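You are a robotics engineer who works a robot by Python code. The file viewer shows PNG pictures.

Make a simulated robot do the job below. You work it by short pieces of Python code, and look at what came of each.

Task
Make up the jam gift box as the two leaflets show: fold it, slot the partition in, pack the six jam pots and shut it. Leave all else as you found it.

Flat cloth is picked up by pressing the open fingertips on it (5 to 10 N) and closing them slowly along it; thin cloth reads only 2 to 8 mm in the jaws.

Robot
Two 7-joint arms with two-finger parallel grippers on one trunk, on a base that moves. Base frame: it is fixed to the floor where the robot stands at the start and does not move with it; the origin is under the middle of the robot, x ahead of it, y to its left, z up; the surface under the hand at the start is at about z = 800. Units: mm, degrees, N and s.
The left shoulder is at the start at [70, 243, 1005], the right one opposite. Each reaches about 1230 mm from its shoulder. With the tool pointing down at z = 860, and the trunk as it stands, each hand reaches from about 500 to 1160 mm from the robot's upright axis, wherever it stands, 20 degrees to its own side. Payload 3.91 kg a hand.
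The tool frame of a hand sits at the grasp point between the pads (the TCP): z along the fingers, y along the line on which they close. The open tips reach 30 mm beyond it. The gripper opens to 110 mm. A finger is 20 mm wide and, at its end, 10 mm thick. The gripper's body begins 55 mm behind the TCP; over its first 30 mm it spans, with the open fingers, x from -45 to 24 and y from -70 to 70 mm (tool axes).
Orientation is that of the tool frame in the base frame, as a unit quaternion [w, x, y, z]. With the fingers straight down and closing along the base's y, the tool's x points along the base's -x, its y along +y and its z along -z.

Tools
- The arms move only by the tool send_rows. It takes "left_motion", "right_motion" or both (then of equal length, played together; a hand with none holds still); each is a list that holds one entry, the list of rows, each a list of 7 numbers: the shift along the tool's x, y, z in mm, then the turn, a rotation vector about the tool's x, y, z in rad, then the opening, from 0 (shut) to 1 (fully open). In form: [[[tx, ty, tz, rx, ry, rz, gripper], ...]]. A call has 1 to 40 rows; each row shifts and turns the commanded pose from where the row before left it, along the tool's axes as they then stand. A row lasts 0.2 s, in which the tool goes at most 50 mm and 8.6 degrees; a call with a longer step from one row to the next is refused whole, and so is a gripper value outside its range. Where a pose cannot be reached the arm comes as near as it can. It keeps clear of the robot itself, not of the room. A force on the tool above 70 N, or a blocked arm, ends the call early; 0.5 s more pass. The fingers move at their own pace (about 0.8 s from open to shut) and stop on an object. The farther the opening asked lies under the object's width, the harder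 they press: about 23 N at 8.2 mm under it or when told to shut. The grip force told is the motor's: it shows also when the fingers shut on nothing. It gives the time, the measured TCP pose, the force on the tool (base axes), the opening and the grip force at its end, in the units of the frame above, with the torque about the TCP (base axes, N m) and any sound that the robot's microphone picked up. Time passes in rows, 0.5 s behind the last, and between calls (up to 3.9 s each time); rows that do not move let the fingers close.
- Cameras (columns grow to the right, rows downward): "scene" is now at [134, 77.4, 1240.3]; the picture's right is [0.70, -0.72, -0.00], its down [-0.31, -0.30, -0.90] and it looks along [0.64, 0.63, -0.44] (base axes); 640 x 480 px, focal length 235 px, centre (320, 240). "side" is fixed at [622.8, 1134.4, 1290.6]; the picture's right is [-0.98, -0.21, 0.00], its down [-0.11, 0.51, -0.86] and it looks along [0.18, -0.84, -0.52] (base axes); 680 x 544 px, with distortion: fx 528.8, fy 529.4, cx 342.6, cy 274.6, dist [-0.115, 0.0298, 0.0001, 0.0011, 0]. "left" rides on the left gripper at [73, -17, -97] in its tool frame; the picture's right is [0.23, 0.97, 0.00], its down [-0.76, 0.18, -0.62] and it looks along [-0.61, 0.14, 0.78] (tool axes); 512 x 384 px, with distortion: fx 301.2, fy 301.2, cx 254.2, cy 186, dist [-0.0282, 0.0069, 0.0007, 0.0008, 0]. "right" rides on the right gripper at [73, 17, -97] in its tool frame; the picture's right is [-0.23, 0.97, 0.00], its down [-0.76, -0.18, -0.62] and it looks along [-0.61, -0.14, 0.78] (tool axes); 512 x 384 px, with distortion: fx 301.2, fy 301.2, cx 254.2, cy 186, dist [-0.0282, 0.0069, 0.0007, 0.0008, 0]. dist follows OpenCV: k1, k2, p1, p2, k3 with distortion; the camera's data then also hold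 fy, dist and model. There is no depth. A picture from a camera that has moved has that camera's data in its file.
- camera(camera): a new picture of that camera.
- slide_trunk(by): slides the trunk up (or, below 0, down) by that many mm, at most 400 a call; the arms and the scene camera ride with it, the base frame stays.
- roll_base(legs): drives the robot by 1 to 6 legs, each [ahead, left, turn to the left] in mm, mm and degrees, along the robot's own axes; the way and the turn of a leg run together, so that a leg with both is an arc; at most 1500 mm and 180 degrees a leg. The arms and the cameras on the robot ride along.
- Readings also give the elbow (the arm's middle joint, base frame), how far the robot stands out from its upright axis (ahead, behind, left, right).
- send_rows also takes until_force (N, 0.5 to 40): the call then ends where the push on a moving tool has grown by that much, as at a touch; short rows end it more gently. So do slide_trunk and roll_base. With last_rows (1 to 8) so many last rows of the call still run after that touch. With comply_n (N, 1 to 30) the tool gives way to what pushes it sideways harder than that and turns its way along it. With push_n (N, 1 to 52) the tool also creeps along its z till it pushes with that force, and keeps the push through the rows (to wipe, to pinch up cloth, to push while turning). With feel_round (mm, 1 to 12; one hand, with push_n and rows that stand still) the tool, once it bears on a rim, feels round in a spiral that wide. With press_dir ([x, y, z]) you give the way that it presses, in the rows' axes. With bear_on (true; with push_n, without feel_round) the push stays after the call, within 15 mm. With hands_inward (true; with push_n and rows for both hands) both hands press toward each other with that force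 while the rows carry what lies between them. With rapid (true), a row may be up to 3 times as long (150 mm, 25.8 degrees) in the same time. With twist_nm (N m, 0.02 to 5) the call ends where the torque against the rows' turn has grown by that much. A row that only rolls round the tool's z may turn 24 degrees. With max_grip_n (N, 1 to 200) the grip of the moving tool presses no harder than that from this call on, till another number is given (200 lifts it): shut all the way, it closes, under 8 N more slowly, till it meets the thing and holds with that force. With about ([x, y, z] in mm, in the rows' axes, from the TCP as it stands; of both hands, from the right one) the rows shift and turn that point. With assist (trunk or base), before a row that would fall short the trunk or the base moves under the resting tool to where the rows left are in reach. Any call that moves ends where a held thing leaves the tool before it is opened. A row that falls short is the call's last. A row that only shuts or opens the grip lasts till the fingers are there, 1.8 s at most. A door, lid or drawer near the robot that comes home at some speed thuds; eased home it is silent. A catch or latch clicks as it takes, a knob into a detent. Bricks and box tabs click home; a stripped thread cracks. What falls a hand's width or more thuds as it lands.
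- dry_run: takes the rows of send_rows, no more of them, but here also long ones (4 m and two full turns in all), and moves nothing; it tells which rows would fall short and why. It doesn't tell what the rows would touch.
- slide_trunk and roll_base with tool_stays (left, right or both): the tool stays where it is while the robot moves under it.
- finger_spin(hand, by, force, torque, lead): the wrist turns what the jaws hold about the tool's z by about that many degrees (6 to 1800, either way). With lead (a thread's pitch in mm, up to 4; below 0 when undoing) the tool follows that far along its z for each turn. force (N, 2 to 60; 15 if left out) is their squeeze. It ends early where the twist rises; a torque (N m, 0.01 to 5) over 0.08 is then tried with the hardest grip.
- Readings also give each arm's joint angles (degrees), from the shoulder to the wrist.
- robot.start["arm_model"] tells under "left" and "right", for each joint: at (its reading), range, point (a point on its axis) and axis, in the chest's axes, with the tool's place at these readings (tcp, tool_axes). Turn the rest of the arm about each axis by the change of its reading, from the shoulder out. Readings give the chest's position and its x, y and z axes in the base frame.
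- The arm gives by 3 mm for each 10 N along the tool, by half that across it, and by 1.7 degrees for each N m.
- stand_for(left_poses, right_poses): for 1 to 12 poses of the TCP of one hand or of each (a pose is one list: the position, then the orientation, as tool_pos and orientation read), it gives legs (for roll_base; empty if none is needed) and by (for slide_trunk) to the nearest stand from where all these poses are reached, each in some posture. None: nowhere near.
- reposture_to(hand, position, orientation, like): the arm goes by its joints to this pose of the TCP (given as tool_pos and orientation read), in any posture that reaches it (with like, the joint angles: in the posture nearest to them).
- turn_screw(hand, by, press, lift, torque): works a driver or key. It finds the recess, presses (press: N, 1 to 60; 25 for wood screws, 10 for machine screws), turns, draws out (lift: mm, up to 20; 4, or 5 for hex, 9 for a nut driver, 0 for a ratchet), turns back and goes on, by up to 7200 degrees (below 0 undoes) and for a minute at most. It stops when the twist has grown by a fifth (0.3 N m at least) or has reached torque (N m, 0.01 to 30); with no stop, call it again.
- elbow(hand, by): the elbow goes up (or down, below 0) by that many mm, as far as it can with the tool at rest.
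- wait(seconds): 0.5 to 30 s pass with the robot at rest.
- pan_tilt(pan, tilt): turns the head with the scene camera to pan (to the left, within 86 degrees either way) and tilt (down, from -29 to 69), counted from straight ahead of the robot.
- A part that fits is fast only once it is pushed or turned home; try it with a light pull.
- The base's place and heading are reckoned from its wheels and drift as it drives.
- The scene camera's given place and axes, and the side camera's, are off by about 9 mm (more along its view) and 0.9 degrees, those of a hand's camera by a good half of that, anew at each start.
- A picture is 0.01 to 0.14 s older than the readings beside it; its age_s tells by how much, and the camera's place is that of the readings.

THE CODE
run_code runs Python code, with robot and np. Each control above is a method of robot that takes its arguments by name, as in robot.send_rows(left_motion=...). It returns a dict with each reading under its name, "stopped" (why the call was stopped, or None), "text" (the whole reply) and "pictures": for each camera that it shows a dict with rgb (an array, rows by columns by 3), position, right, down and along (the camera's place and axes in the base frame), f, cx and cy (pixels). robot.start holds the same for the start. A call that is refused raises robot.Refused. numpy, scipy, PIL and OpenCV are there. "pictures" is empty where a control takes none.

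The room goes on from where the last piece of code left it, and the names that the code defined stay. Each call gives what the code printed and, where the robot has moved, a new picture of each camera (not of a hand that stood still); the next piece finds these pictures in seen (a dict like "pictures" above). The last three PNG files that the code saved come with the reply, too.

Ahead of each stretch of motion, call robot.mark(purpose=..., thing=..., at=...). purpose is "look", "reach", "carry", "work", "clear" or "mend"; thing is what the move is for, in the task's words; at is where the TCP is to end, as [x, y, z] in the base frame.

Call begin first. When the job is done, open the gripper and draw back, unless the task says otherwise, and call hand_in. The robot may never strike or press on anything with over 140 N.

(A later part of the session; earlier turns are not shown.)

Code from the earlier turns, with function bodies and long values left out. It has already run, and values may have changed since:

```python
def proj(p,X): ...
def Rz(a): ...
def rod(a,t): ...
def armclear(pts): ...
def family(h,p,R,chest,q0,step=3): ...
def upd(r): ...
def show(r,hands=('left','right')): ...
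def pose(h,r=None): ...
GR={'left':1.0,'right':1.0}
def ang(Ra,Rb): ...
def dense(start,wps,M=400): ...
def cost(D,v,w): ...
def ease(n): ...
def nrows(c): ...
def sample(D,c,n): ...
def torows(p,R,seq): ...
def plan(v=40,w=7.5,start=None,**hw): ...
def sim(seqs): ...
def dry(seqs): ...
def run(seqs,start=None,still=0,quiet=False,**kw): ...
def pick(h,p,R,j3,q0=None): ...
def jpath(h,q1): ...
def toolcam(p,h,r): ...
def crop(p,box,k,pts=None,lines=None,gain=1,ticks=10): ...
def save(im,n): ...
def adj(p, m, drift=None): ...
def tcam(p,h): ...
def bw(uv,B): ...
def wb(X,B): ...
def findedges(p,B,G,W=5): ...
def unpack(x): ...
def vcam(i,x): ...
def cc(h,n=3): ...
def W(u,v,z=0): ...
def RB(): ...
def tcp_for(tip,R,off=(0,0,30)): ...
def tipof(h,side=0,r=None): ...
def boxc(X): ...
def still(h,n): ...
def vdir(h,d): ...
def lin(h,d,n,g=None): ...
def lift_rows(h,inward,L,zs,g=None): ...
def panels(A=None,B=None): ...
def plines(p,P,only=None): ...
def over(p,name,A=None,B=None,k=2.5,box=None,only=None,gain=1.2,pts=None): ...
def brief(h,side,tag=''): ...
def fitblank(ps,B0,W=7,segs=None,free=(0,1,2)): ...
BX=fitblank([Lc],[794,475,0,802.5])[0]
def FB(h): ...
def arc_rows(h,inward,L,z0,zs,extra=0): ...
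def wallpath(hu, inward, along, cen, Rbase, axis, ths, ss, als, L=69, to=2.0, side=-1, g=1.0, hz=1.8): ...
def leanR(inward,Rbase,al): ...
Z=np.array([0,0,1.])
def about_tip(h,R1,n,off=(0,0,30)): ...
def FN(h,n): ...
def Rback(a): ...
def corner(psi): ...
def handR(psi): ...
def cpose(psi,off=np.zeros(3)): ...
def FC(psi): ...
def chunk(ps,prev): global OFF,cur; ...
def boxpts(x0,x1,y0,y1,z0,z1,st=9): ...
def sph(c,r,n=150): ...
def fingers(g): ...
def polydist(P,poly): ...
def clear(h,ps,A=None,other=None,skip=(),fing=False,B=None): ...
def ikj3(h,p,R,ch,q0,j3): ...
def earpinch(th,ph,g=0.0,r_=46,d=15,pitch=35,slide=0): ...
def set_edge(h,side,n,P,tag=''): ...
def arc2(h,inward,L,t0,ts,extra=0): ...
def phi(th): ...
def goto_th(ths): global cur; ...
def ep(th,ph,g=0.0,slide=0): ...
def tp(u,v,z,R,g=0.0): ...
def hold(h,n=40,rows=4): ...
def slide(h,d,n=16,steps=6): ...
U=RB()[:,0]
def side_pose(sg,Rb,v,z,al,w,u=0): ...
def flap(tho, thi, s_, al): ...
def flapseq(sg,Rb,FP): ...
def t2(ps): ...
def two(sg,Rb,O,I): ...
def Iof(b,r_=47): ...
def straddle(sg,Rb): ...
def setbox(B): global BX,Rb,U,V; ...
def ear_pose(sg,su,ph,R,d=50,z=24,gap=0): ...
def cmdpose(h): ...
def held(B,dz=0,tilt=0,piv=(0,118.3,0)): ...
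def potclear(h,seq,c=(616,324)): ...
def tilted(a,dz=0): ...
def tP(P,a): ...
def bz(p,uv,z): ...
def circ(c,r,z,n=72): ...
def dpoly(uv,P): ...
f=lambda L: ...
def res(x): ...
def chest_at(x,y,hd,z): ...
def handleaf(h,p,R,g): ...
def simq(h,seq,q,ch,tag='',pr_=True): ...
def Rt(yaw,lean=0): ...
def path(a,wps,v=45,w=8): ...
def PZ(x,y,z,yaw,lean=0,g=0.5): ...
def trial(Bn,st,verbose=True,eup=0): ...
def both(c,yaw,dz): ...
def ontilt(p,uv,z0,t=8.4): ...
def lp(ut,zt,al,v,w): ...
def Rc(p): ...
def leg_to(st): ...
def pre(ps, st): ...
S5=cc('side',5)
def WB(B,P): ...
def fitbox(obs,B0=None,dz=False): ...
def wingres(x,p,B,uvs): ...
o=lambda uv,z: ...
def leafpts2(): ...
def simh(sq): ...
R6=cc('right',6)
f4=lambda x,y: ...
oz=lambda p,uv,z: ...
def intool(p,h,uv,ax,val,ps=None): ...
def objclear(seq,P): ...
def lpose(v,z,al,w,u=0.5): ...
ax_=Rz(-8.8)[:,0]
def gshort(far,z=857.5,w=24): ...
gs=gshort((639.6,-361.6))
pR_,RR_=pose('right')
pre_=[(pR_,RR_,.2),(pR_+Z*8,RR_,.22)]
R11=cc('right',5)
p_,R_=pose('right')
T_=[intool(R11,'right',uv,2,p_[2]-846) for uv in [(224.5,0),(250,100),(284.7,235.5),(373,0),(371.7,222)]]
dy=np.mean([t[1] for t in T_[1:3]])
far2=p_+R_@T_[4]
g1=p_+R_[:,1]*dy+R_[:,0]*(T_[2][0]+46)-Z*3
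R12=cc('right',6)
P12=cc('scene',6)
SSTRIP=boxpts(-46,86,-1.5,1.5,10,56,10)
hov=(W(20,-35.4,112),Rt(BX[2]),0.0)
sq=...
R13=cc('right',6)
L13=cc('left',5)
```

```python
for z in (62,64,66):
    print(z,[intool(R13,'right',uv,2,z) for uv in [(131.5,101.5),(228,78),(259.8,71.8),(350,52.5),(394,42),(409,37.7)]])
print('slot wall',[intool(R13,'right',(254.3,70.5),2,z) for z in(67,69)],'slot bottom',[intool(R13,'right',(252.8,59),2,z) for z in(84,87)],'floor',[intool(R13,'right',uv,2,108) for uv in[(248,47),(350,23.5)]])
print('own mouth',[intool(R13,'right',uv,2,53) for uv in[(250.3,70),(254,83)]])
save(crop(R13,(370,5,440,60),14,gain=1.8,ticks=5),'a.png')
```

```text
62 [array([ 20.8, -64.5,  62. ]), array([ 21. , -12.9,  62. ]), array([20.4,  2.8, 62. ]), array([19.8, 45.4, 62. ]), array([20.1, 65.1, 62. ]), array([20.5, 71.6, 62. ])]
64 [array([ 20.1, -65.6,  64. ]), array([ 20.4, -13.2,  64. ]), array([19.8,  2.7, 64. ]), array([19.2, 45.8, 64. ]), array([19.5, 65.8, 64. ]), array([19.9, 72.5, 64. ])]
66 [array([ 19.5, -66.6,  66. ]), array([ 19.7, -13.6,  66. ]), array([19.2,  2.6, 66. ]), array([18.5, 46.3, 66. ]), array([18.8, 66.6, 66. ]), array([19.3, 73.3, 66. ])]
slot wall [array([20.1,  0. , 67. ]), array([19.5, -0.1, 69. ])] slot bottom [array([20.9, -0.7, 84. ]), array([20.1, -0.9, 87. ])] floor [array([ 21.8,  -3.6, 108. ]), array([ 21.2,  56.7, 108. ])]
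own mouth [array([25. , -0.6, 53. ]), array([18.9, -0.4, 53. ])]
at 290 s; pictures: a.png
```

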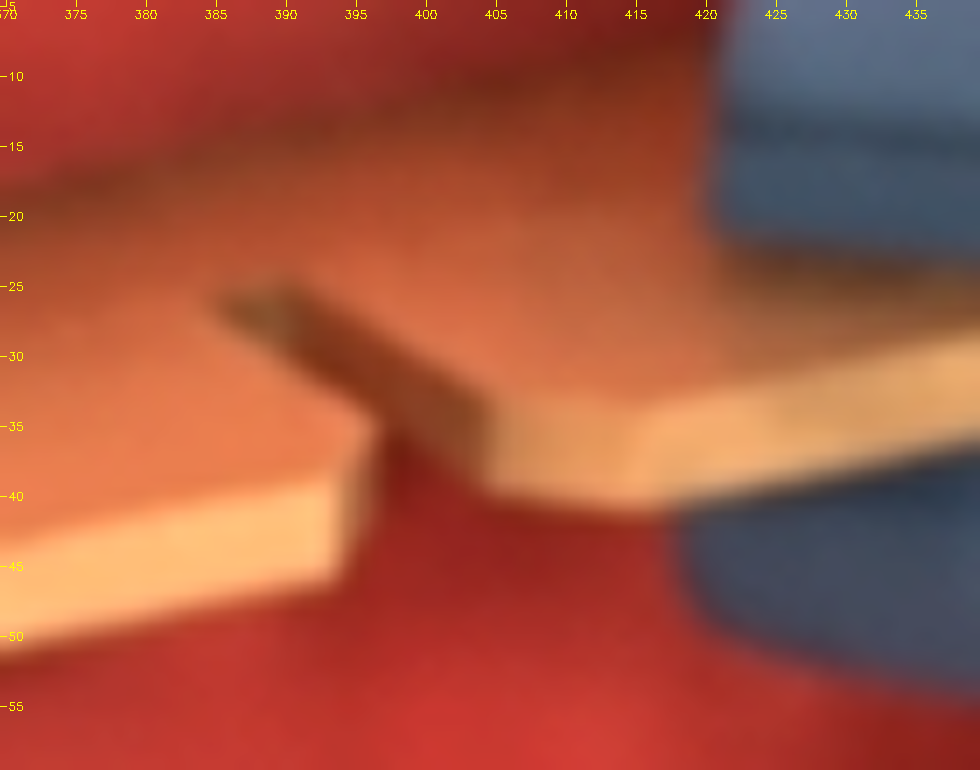

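```python
p_,R_=pose('right')
d_=R_@np.array([-2.4,-2.0,0])
robot.mark(purpose='work',thing='first cross strip of the partition',at=[float(x) for x in p_+d_-Z*55])
rows=lin('right',d_-Z*5,1,0)+lin('right',[0,0,-54],11,0)
r=upd(robot.send_rows(right_motion=[rows],until_force=8)); show(r); print(boxc(pose('right')[0]),pose('right')[0]-p_)
R14=cc('right',6); L14=cc('left',5)
save(crop(R14,(0,0,512,290),2.6,gain=1.5,ticks=20),'r.png'); save(crop(L14,(100,140,420,290),4,gain=1.6,ticks=10),'l.png')
```

```text
t 293.6 stopped: stopped in row 12 (right hand): the force on the tool changed by as much as was asked; the commanded pose now lies on the row's line, as far along as the tool got
  left p [751.6, 592.5, 855.5] z [-0.002, -0.429, -0.903] y [1.0, -0.004, -0.0] F [-0.4, -2.0, 0.0] M [-0.02, -0.01, 0.03] open 2.5 g 23.0
     q [70.6, 45.4, -111.1, 86.1, 106.8, -45.8, -80.7] elb [375.1, 835.9, 1333.0] leafclear 443
  right p [774.8, 486.4, 855.0] z [0.006, -0.002, -1.0] y [0.0, 1.0, -0.002] F [-0.1, 2.3, 0.3] M [0.06, -0.02, -0.03] open 2.5 g 22.8
     q [62.4, 9.9, -99.2, 77.7, -115.7, 71.6, -87.5] elb [749.8, 10.3, 1226.9] leafclear 69
  >> right joints allow a turn about the tool's z of: [290.0, -80.0]
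  >> stopped in row 12 (right hand): the force on the tool changed by as much as was asked; the commanded pose now lies on the row's line, as far along as the tool got
[ 22.2 -35.   55. ] [  2.1  -1.2 -54.6]
at 294 s; pictures: scene, right, side, r.png, l.png
```

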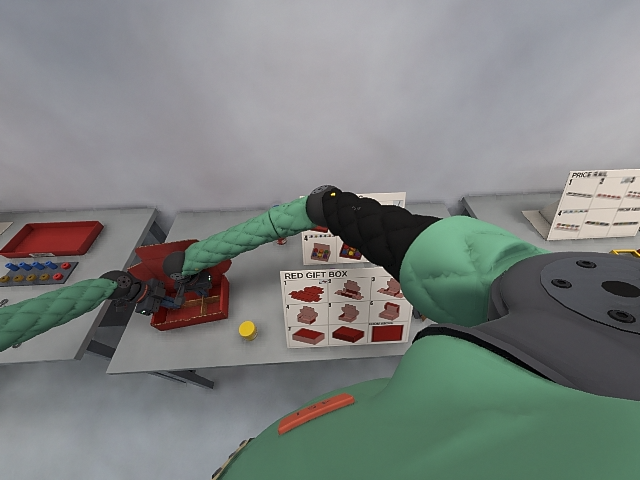

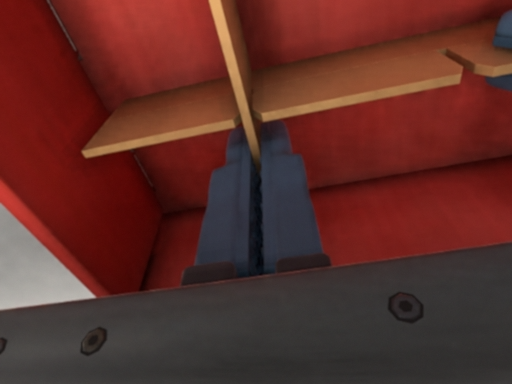

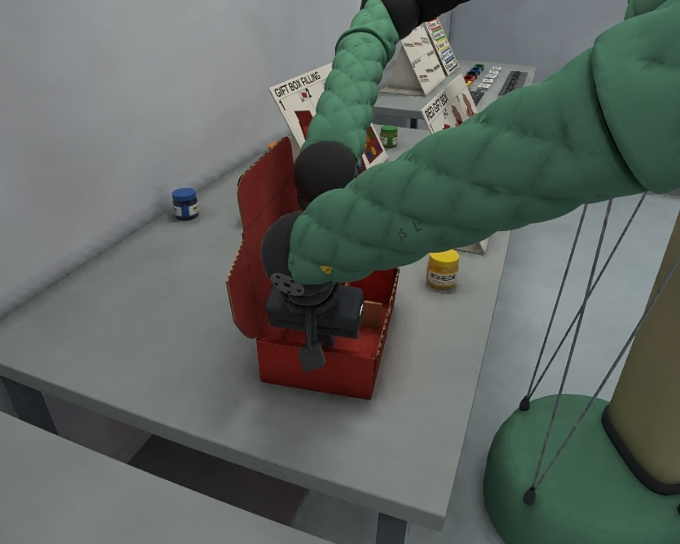

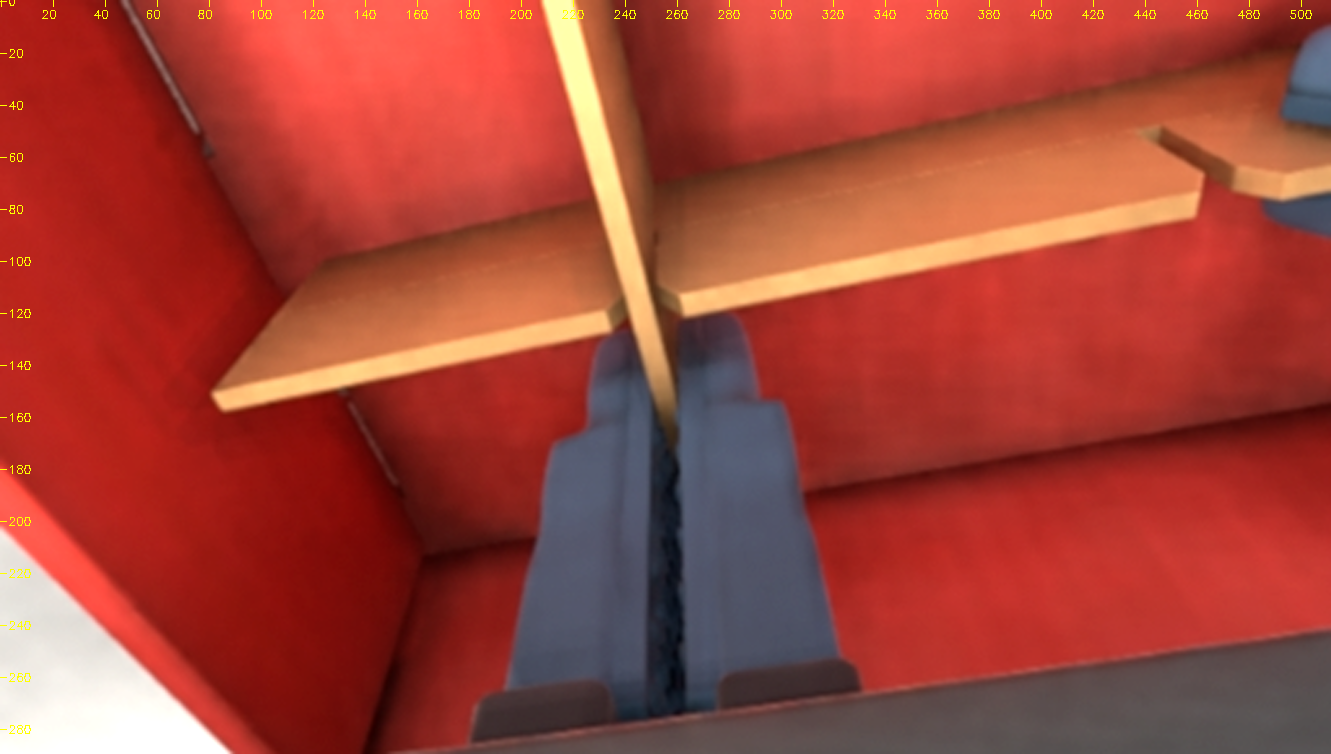

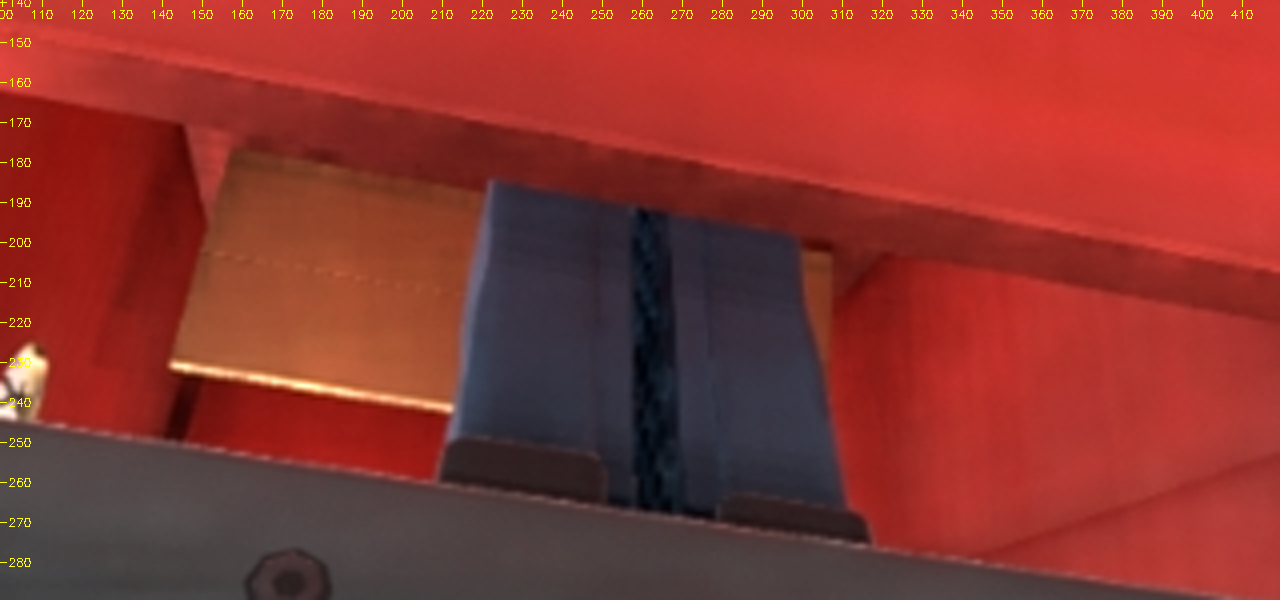

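```python
S14=cc('side',5); P14=cc('scene',5)
save(crop(S5,(400,55,540,200),7,gain=1.2,ticks=10,pts=proj(S5,np.array([[610,-239,1065],[459,-214,801],[676,177,1065]]))),'s.png')
print(oz(R12,(428.5,89),801),oz(R11,(490,128),801),oz(R6,(424,45),801))
```

```text
[ 651.7 -244.8  801. ] [ 651.2 -244.5  801. ] [ 650.2 -245.1  801. ]
at 294 s; pictures: s.png
```

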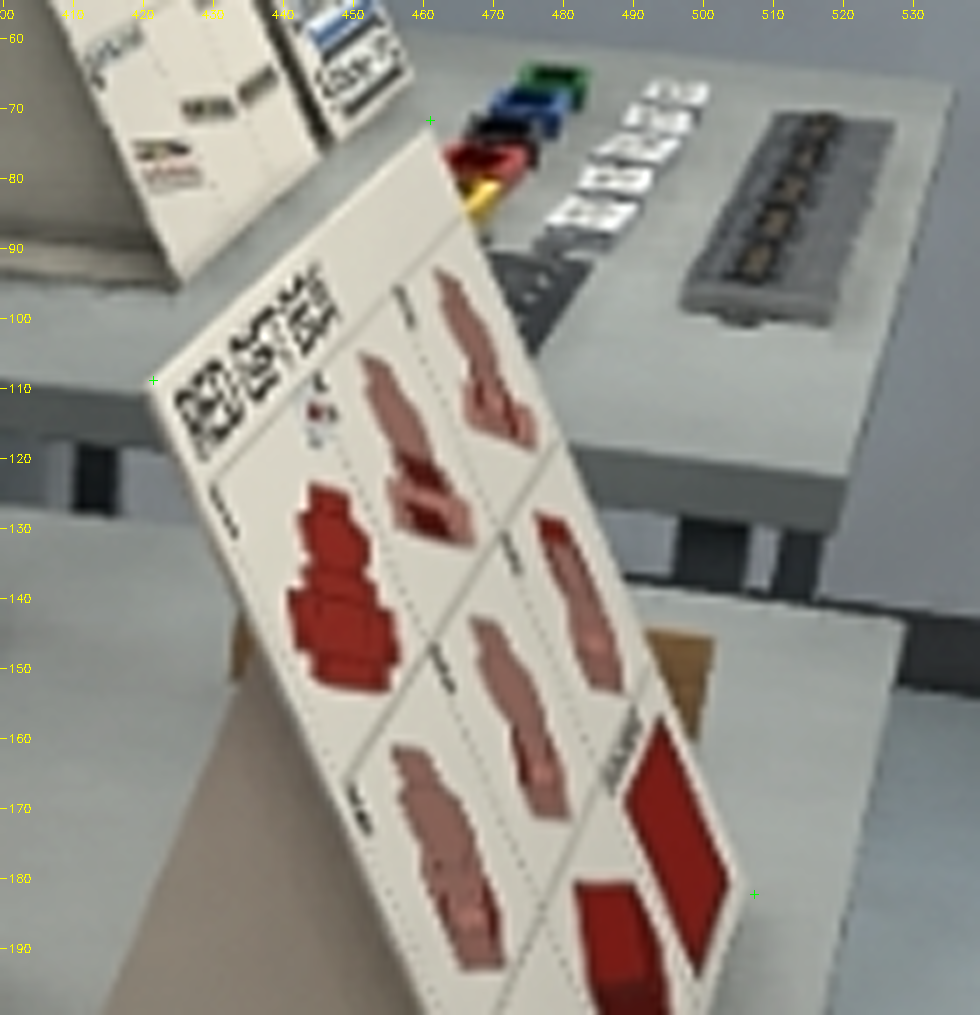

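```python
gs=gshort((646.8,-321.3),z=856)
pR_,RR_=pose('right'); pL_,RL_=pose('left')
preR=[(pR_,RR_,.18),(pR_+Z*8,RR_,.2)]; preL=[(pL_,RL_,.18),(pL_-RL_[:,2]*8,RL_,.2)]
GR['right']=.2; GR['left']=.2
sR=plan(v=46,start={'right':preR[-1][:2]},right=[(W(18,-38,125),Rt(0),.22),(W(0,-140,265),Rt(0),.22),PZ(740,80,1135,-3,0,.22),PZ(680,-250,1135,-8,0,.22),(gs[0]+[15,-40,190],gs[1],.22),(gs[0]+[0,-2,45],gs[1],.22),gs])['right']
Lpark=(W(-10,245,235),Rt(-90,8),.3)
sL=plan(v=36,start={'left':preL[-1][:2]},left=[(pL_-RL_[:,2]*75-U*3,RL_,.25),Lpark])['left']
sR=preR+sR; sL=preL+sL; sL+=[sL[-1]]*(len(sR)-len(sL)); sq={'left':sL,'right':sR}; simh(sq)
for a,b in list(zip(sL,sR))[2:12:2]: print(clear('left',a,other=b),'||',clear('right',b,other=a))
robot.mark(purpose='reach',thing='second cross strip of the partition',at=[float(x) for x in gs[0]])
r=run(sq)
R15=cc('right',5); save(crop(R15,(130,0,450,290),4,gain=1.4,ticks=10),'r.png')
L15=cc('left',5); over(L15,'l.png',k=2.2,box=(0,0,512,300))
```

```text
left            n=33 q [88, 57, -115, 91, 97, -61, -77] elb [308, 890, 1449] arm 448 hand 399 lim 32 err 0.0
 right            n=33 q [62, 90, -124, 120, -134, 40, -101] elb [474, -591, 1443] arm 21 hand 8 lim 7 err 0.0
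body wingL 11 | fing topL 17 | table 111/39.8 | hand 35 || body lid 13 | fing back 40 | table 129/44.0 | hand 35
body wingL 15 | fing topL 19 | table 151/80.4 | hand 56 || body lid 20 | fing lid 48 | table 184/99.5 | hand 56
body wingL 34 | fing wingL 57 | table 211/135.7 | hand 131 || body tuck 35 | fing lid 63 | table 263/178.4 | hand 131
body wingL 87 | fing wingL 65 | table 260/179.7 | hand 245 || body tuck 78 | fing tuck 77 | table 321/236.4 | hand 245
body wingL 118 | fing wingL 88 | table 282/200.4 | hand 363 || body tuck 123 | fing wingR 117 | table 354/269.2 | hand 363
t 301.8 stopped: None
  left p [742.3, 765.8, 1035.9] z [-0.003, -0.135, -0.991] y [1.0, -0.004, -0.003] F [-0.5, 0.2, -0.5] M [-0.01, 0.01, 0.02] open 32.7 g 0.0
     q [88.0, 57.1, -114.9, 92.0, 96.1, -61.1, -76.5] elb [297.4, 890.0, 1454.6] leafclear 580
  right p [599.3, -315.7, 860.7] z [-0.004, -0.002, -1.0] y [0.156, 0.988, -0.002] F [0.0, 1.0, -1.0] M [0.03, -0.01, 0.04] open 24.1 g 0.2
     q [57.7, 90.2, -119.8, 120.9, -134.0, 40.6, -101.0] elb [462.0, -597.4, 1448.1] leafclear 27
  >> left joints allow a turn about the tool's z of: [90.0, -250.0]
  >> right joints allow a turn about the tool's z of: [270.0, -70.0]
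   miss left [-1.3 -0.7  0.9] 0.36
   miss right [-2.  -1.4  4.7] 0.3
at 302 s; pictures: scene, right, left, side, r.png, l.png
```

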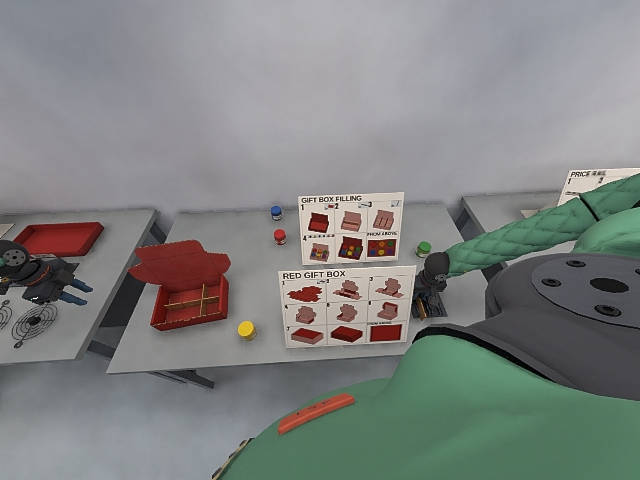

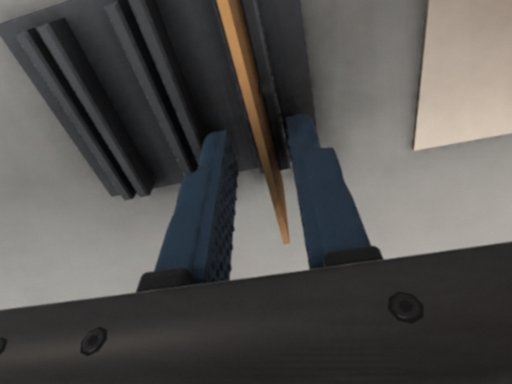

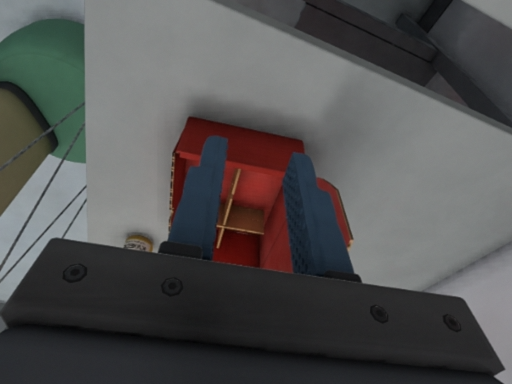

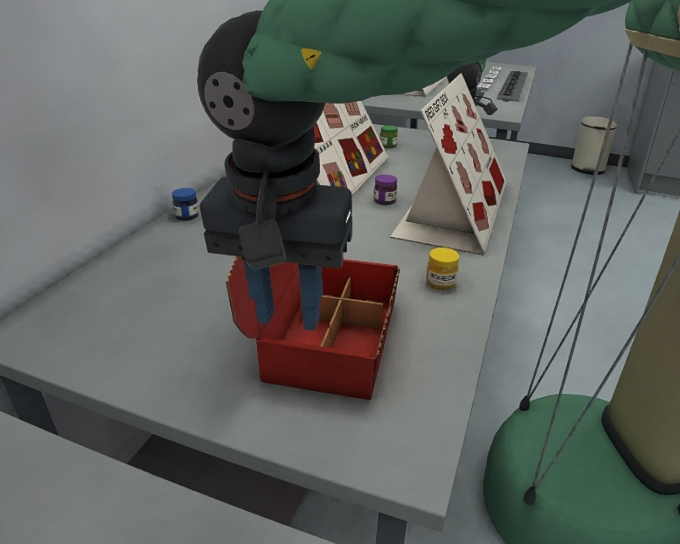

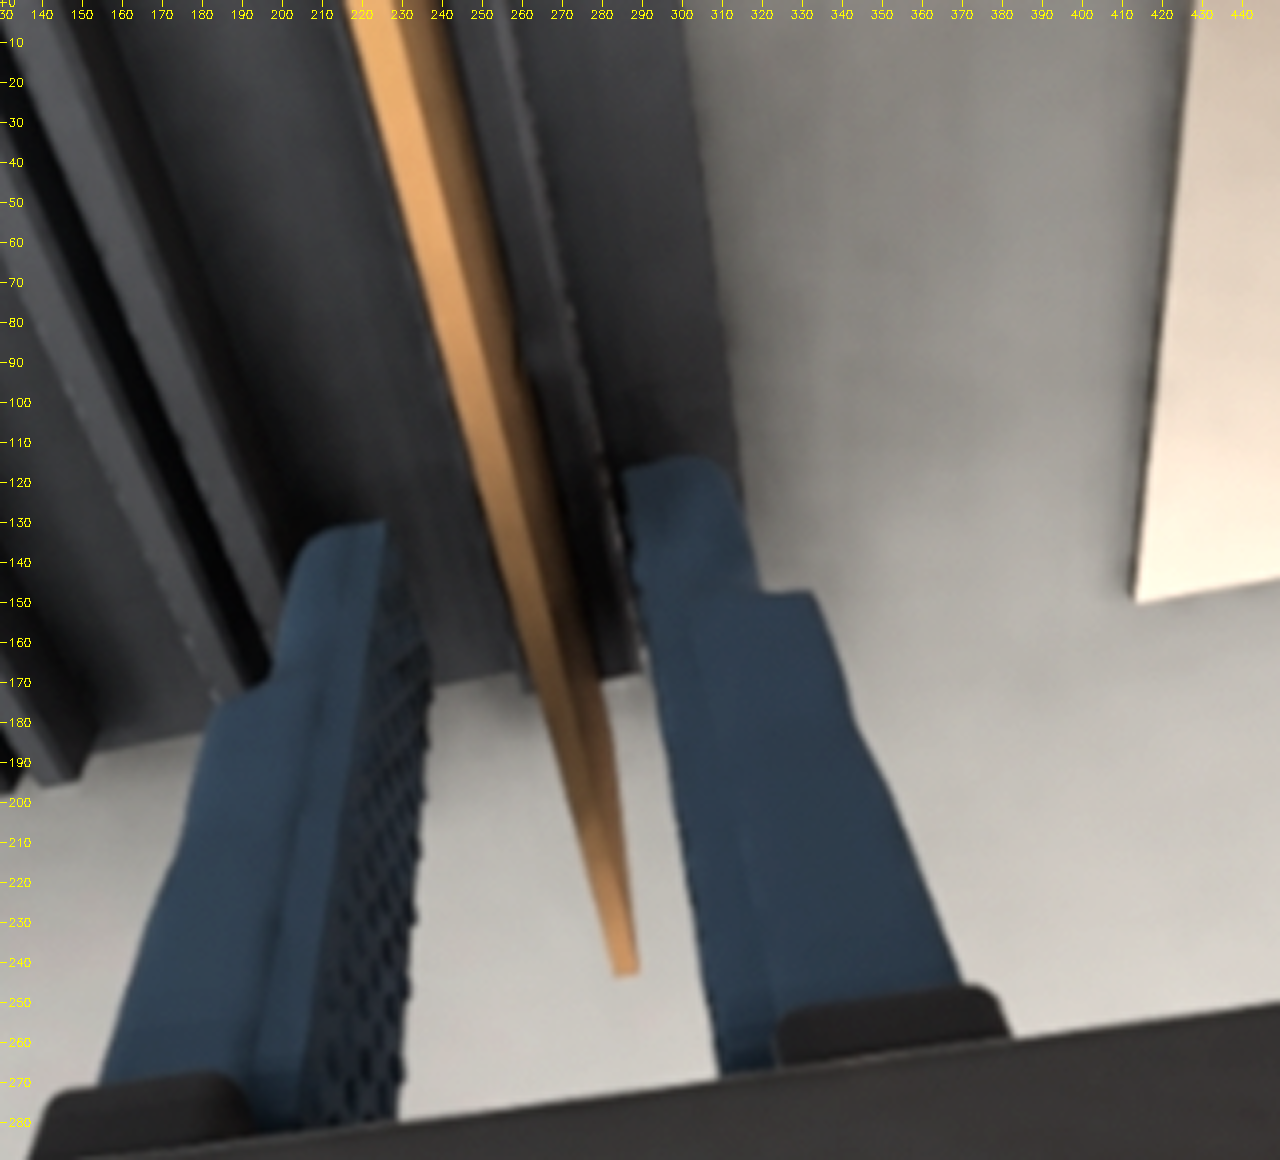

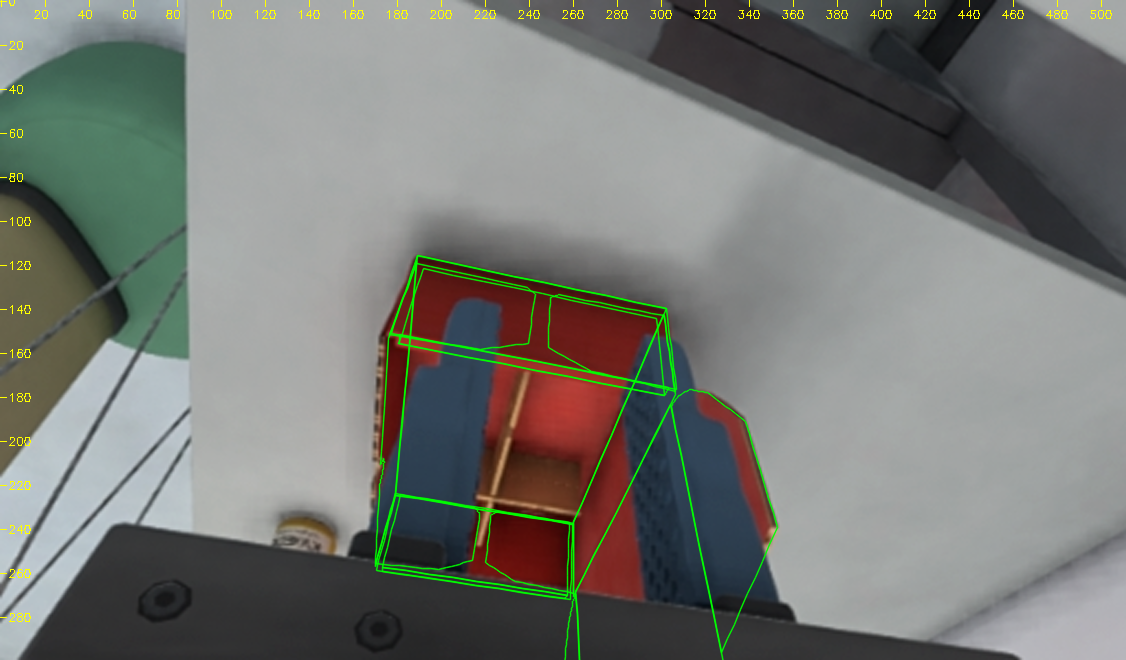

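```python
print('leaflet foot',oz(R15,(413.5,150),801))
p_,R_=pose('right')
T_=[intool(R15,'right',uv,2,p_[2]-846) for uv in [(222.5,0),(249,100),(286,243)]]; print(T_)
dy=np.mean([t[1] for t in T_[1:3]])
g1=p_+R_[:,1]*dy+R_[:,0]*(T_[2][0]+46)-Z*3
sq={'right':[(g1,R_,.14),(g1,R_,0),(g1,R_,0),(g1,R_,0),(g1+Z*6,R_,0),(g1+Z*22,R_,0)]}
hov=(W(21,35.4,112),Rt(BX[2]),0.0); GR['right']=0.0
s2_=plan(v=46,start={'right':sq['right'][-1][:2]},right=[(g1+[3,-14,75],R_,0),PZ(630,-350,1060,-9,0,0),PZ(695,-280,1160,-8,0,0),PZ(745,60,1165,-3,0,0),(W(2,-80,290),Rt(0),0),(W(18,27,165),Rt(0),0),hov])
sq={'right':sq['right']+s2_['right']}; simh(sq); print(objclear(sq['right'],SSTRIP))
for ps_ in sq['right'][-9::2]: print(boxc(ps_[0]),clear('right',ps_))
print([round(handleaf('right',*x)) for x in sq['right'][:16]])
```

```text
leaflet foot [ 650.3 -246.4  801. ]
[array([57.2, -0.6, 14.7]), array([26.7, -0.4, 14.7]), array([-48.7,  -0.3,  14.7])]
 right            n=38 q [64, 2, -95, 70, -113, 76, -90] elb [738, 76, 1237] arm 22 hand 10 lim 8 err 0.0
38
[  -0.2 -141.6  313.3] body tuck 110 | fing tuck 87 | table 368/283.3 | hand 288
[  3.5 -59.9 278.7] body tuck 80 | fing tuck 72 | table 334/248.7 | hand 202
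[ 12.5   2.  216.1] body tuck 32 | fing lid 59 | table 271/186.1 | hand 141
[ 19.3  31.5 145.1] body lid 20 | fing lid 47 | table 200/115.1 | hand 128
[ 21.   35.4 112. ] body lid 16 | fing lid 43 | table 167/82.0 | hand 122
[10, 10, 10, 10, 10, 10, 13, 19, 25, 33, 43, 75, 93, 96, 105, 109]
at 302 s; pictures: none, as the robot has not moved
```

```python
robot.mark(purpose='carry',thing='second cross strip of the partition',at=[float(x) for x in W(21,35,56)])
r=run(sq)
R16=cc('right',6)
save(crop(R16,(0,0,512,290),2.6,gain=1.5,ticks=20),'r.png'); save(crop(R16,(160,0,350,170),6,gain=1.8,ticks=10),'a.png')
```

```text
t 310.0 stopped: None
  left p [739.9, 769.0, 1033.8] z [-0.0, -0.138, -0.99] y [1.0, -0.001, 0.0] F [-0.7, -0.2, 0.3] M [0.0, -0.02, -0.01] open 32.7 g 0.0
     q [88.5, 57.5, -115.2, 93.2, 95.5, -61.1, -75.6] elb [297.8, 888.6, 1456.8] leafclear 582
  right p [774.5, 557.7, 908.3] z [0.002, -0.002, -1.0] y [0.0, 1.0, -0.002] F [0.1, -0.6, -0.1] M [0.02, -0.03, 0.02] open 2.2 g 22.8
     q [65.4, 3.6, -97.5, 72.9, -112.2, 74.6, -87.8] elb [747.0, 71.1, 1252.4] leafclear 113
  >> right joints allow a turn about the tool's z of: [290.0, -80.0]
   miss right [ 0.7  0.9 -3.7] 0.26
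at 310 s; pictures: scene, right, side, r.png, a.png
```

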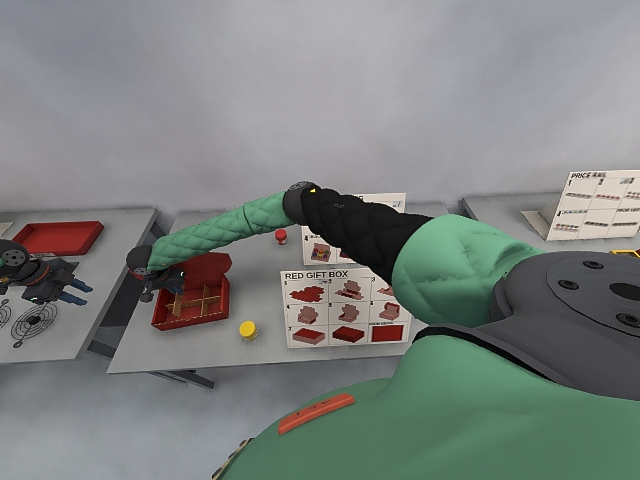

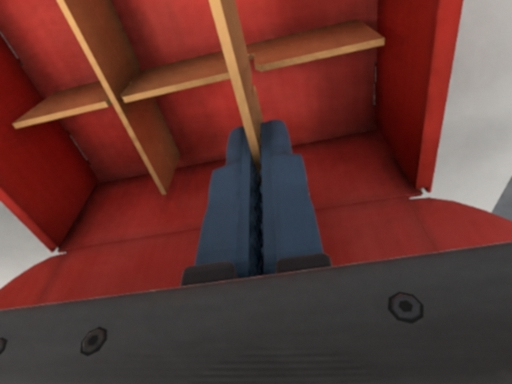

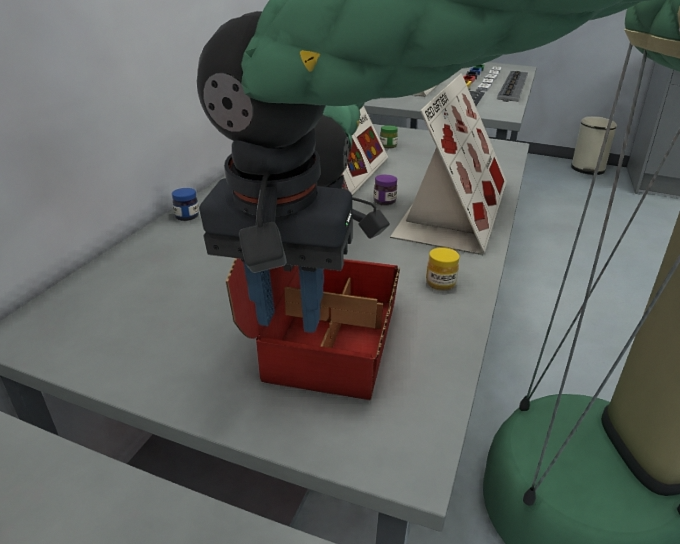

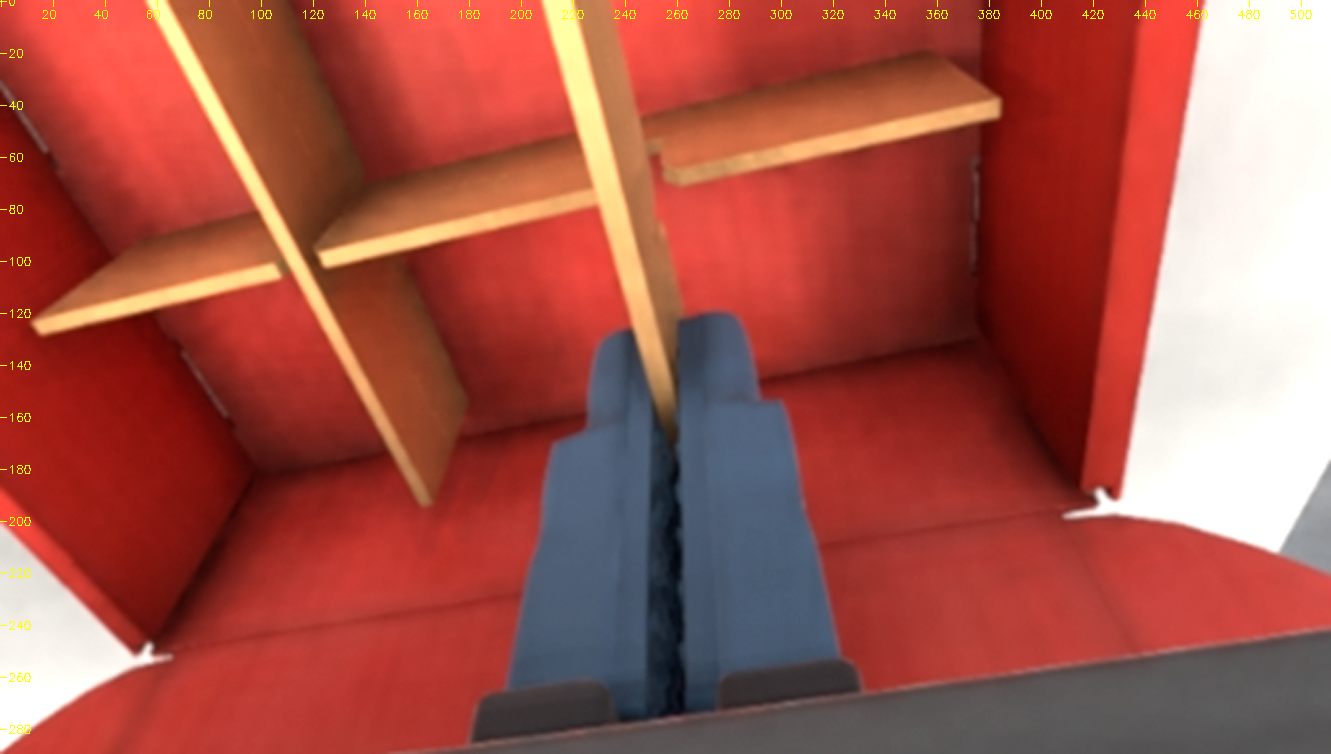

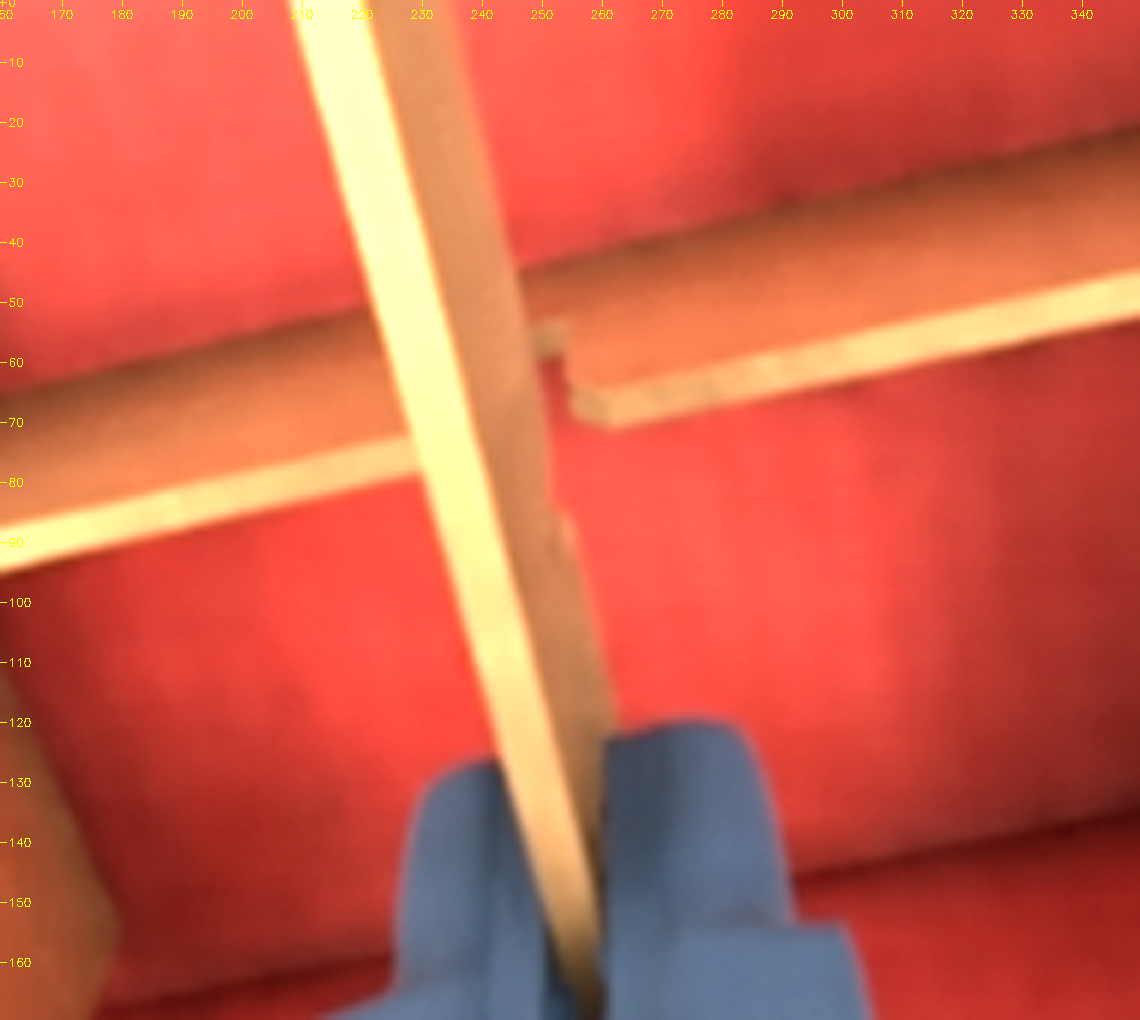

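```python
p_,R_=pose('right')
ps14=(np.array([774.8,486.4,855.0]),R_)
c1=intool(R14,'right',(261.7,116.5),2,9.5,ps14); a=intool(R16,'right',(261.3,68),2,p_[2]-845.5); print(c1,a)
print([bz(R16,uv,45.5) for uv in [(13.5,125.5),(384.5,41),(164,193.5),(62,0),(114,100.5),(261.3,68)]],[bz(R16,uv,3) for uv in [(98,181),(375.5,129)]])
d_=R_@np.array([a[0]-(c1[0]-0.9),a[1]-4.85,0]); print(d_)
assert np.linalg.norm(d_)<4
robot.mark(purpose='work',thing='second cross strip of the partition',at=[float(x) for x in p_+d_-Z*53])
rows=lin('right',d_-Z*4,1,0)+lin('right',[0,0,-54],11,0)
r=upd(robot.send_rows(right_motion=[rows],until_force=7)); show(r,('right',)); print(boxc(pose('right')[0]),pose('right')[0]-p_)
R17=cc('right',6); L17=cc('left',5)
save(crop(R17,(0,0,512,290),2.6,gain=1.5,ticks=20),'r.png'); save(crop(cc('side',4),(215,170,470,410),4,gain=1.4,ticks=10),'s.png')
```

```text
[22.5  4.3  9.5] [22.5  4.1 62.8]
[array([  -2.1, -100. ,   45.5]), array([-0.2, 97.7, 45.5]), array([ 62.8, -38.1,  45.5]), array([-48.5, -36.7,  45.5]), array([ -2.1, -37.7,  45.5]), array([-0.7, 40.2, 45.5])] [array([  69.9, -110.1,    3. ]), array([ 71.8, 107.7,   3. ])]
[-0.9 -0.8 -0. ]
t 313.2 stopped: stopped in row 12 (right hand): the force on the tool changed by as much as was asked; the commanded pose now lies on the row's line, as far along as the tool got
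  right p [772.5, 557.3, 854.4] z [-0.006, -0.004, -1.0] y [-0.002, 1.0, -0.004] F [-0.1, 0.6, 1.0] M [0.02, 0.01, 0.0] open 2.2 g 23.0
     q [62.6, 1.9, -98.9, 67.5, -113.0, 71.3, -90.3] elb [728.0, 80.8, 1227.8] leafclear 82
  >> right joints allow a turn about the tool's z of: [290.0, -80.0]
  >> stopped in row 12 (right hand): the force on the tool changed by as much as was asked; the commanded pose now lies on the row's line, as far along as the tool got
[19.7 35.9 54.4] [ -2.   -0.4 -53.9]
at 313 s; pictures: scene, right, side, r.png, s.png
```

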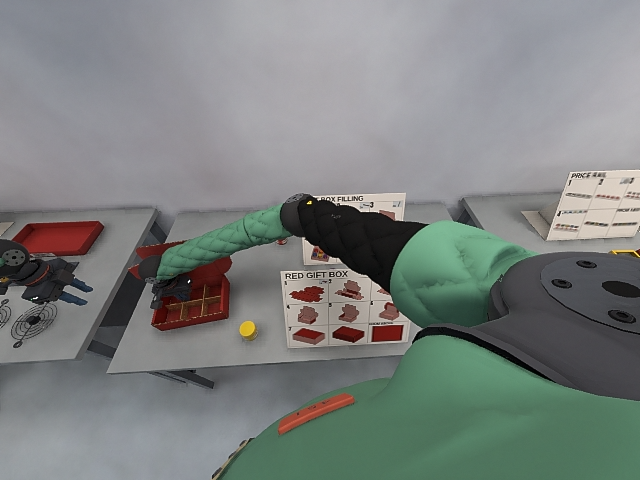

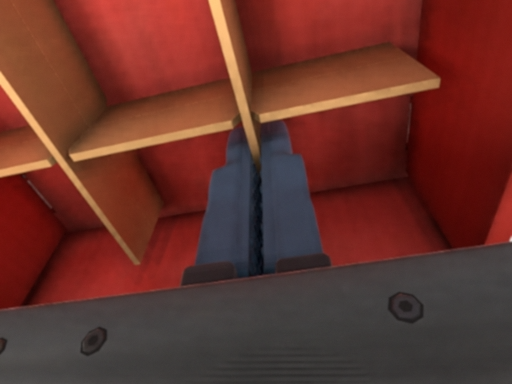

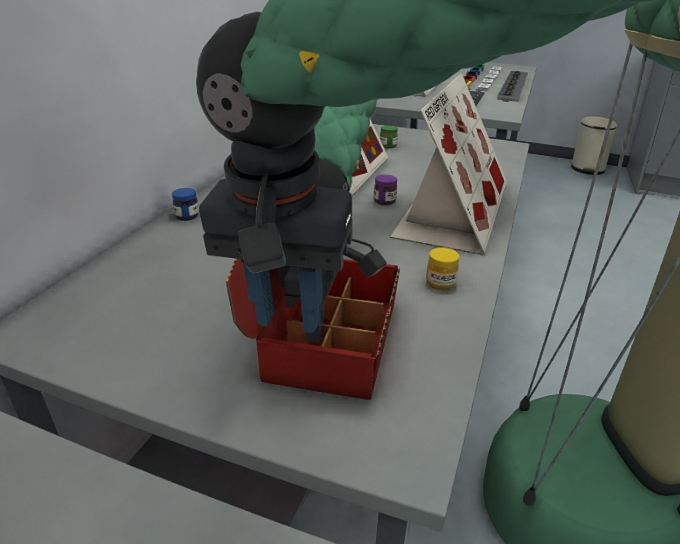

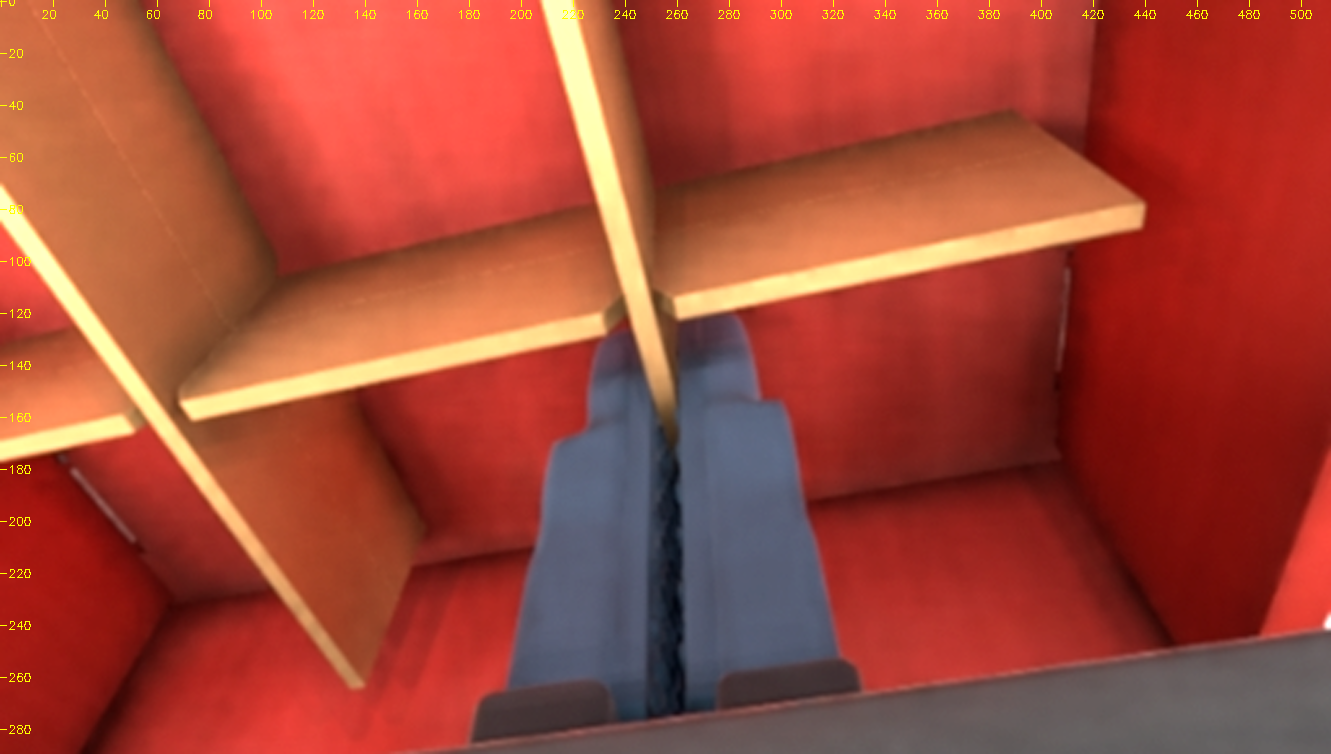

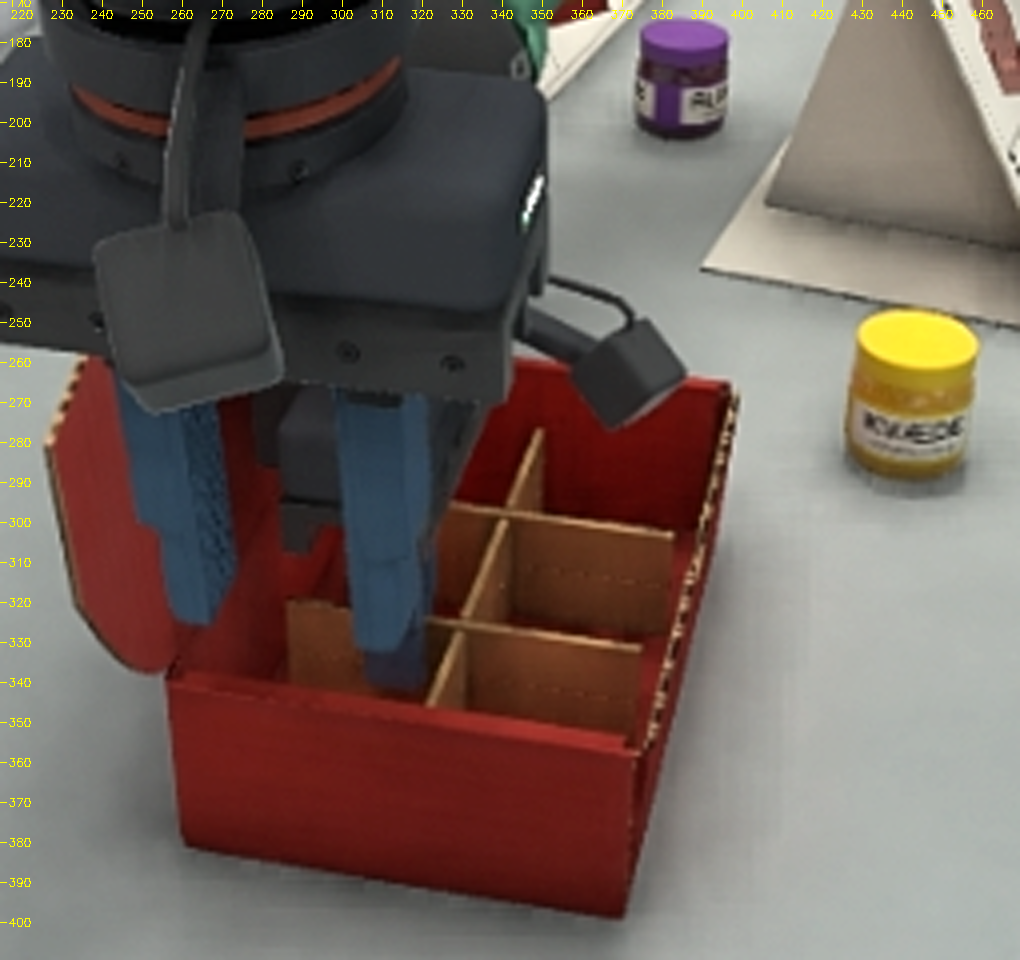

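```python
setbox([752.7-1.6,521.5-1.2,0.1])
POT={'yellow':(606,326.3),'red':(1000,164.3),'blue':(1161,169.3),'green':(798,-444.6),'purple':(757,-16)}
CELL={'yellow':(-34,0),'orange':(34,0),'green':(34,-69),'purple':(-34,-69),'red':(34,69),'blue':(-34,69)}
def tipP(xy,z,yaw,lean=12,w=80):
    R=Rt(yaw,lean); return (np.array([xy[0],xy[1],z])-30*R[:,2],R,w/110)
pR_,RR_=pose('right')
preR=[(pR_,RR_,.18),(pR_+Z*8,RR_,.2)]; GR['right']=.2
sR=plan(v=42,start={'right':preR[-1][:2]},right=[(W(14,33,120),Rt(0,1),.25),tipP((690,440),935,0,8,60),tipP((612,334),905,0,12,78),tipP(POT['yellow'],849,0,12,78)])['right']
sq={'right':preR+sR}; simh(sq)
for ps_ in sq['right'][2::2]: print(boxc(ps_[0]),clear('right',ps_))
```

```text
right            n=15 q [62, 22, -111, 112, -138, 80, -58] elb [766, -100, 1228] arm 16 hand 70 lim 24 err 0.0
[21.2 36.9 72.5] body lid 13 | fing base 39 | table 127/42.4 | hand 131
[ 13.2  32.5 121.9] body lid 26 | fing lid 51 | table 176/91.7 | hand 130
[-28.3 -25.7 156.1] body tuck 75 | fing front 66 | table 209/125.3 | hand 187
[-73.8 -91.6 164.3] body tuck 125 | fing outR 61 | table 215/133.2 | hand 248
[-121.9 -155.2  152.7] body outR 142 | fing front 61 | table 202/121.4 | hand 320
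[-150.2 -191.9  108.5] body outR 114 | fing outR 64 | table 157/77.1 | hand 374
[-151.7 -193.7   78.3] body outR 92 | fing outR 66 | table 127/46.9 | hand 379
at 313 s; pictures: none, as the robot has not moved
```

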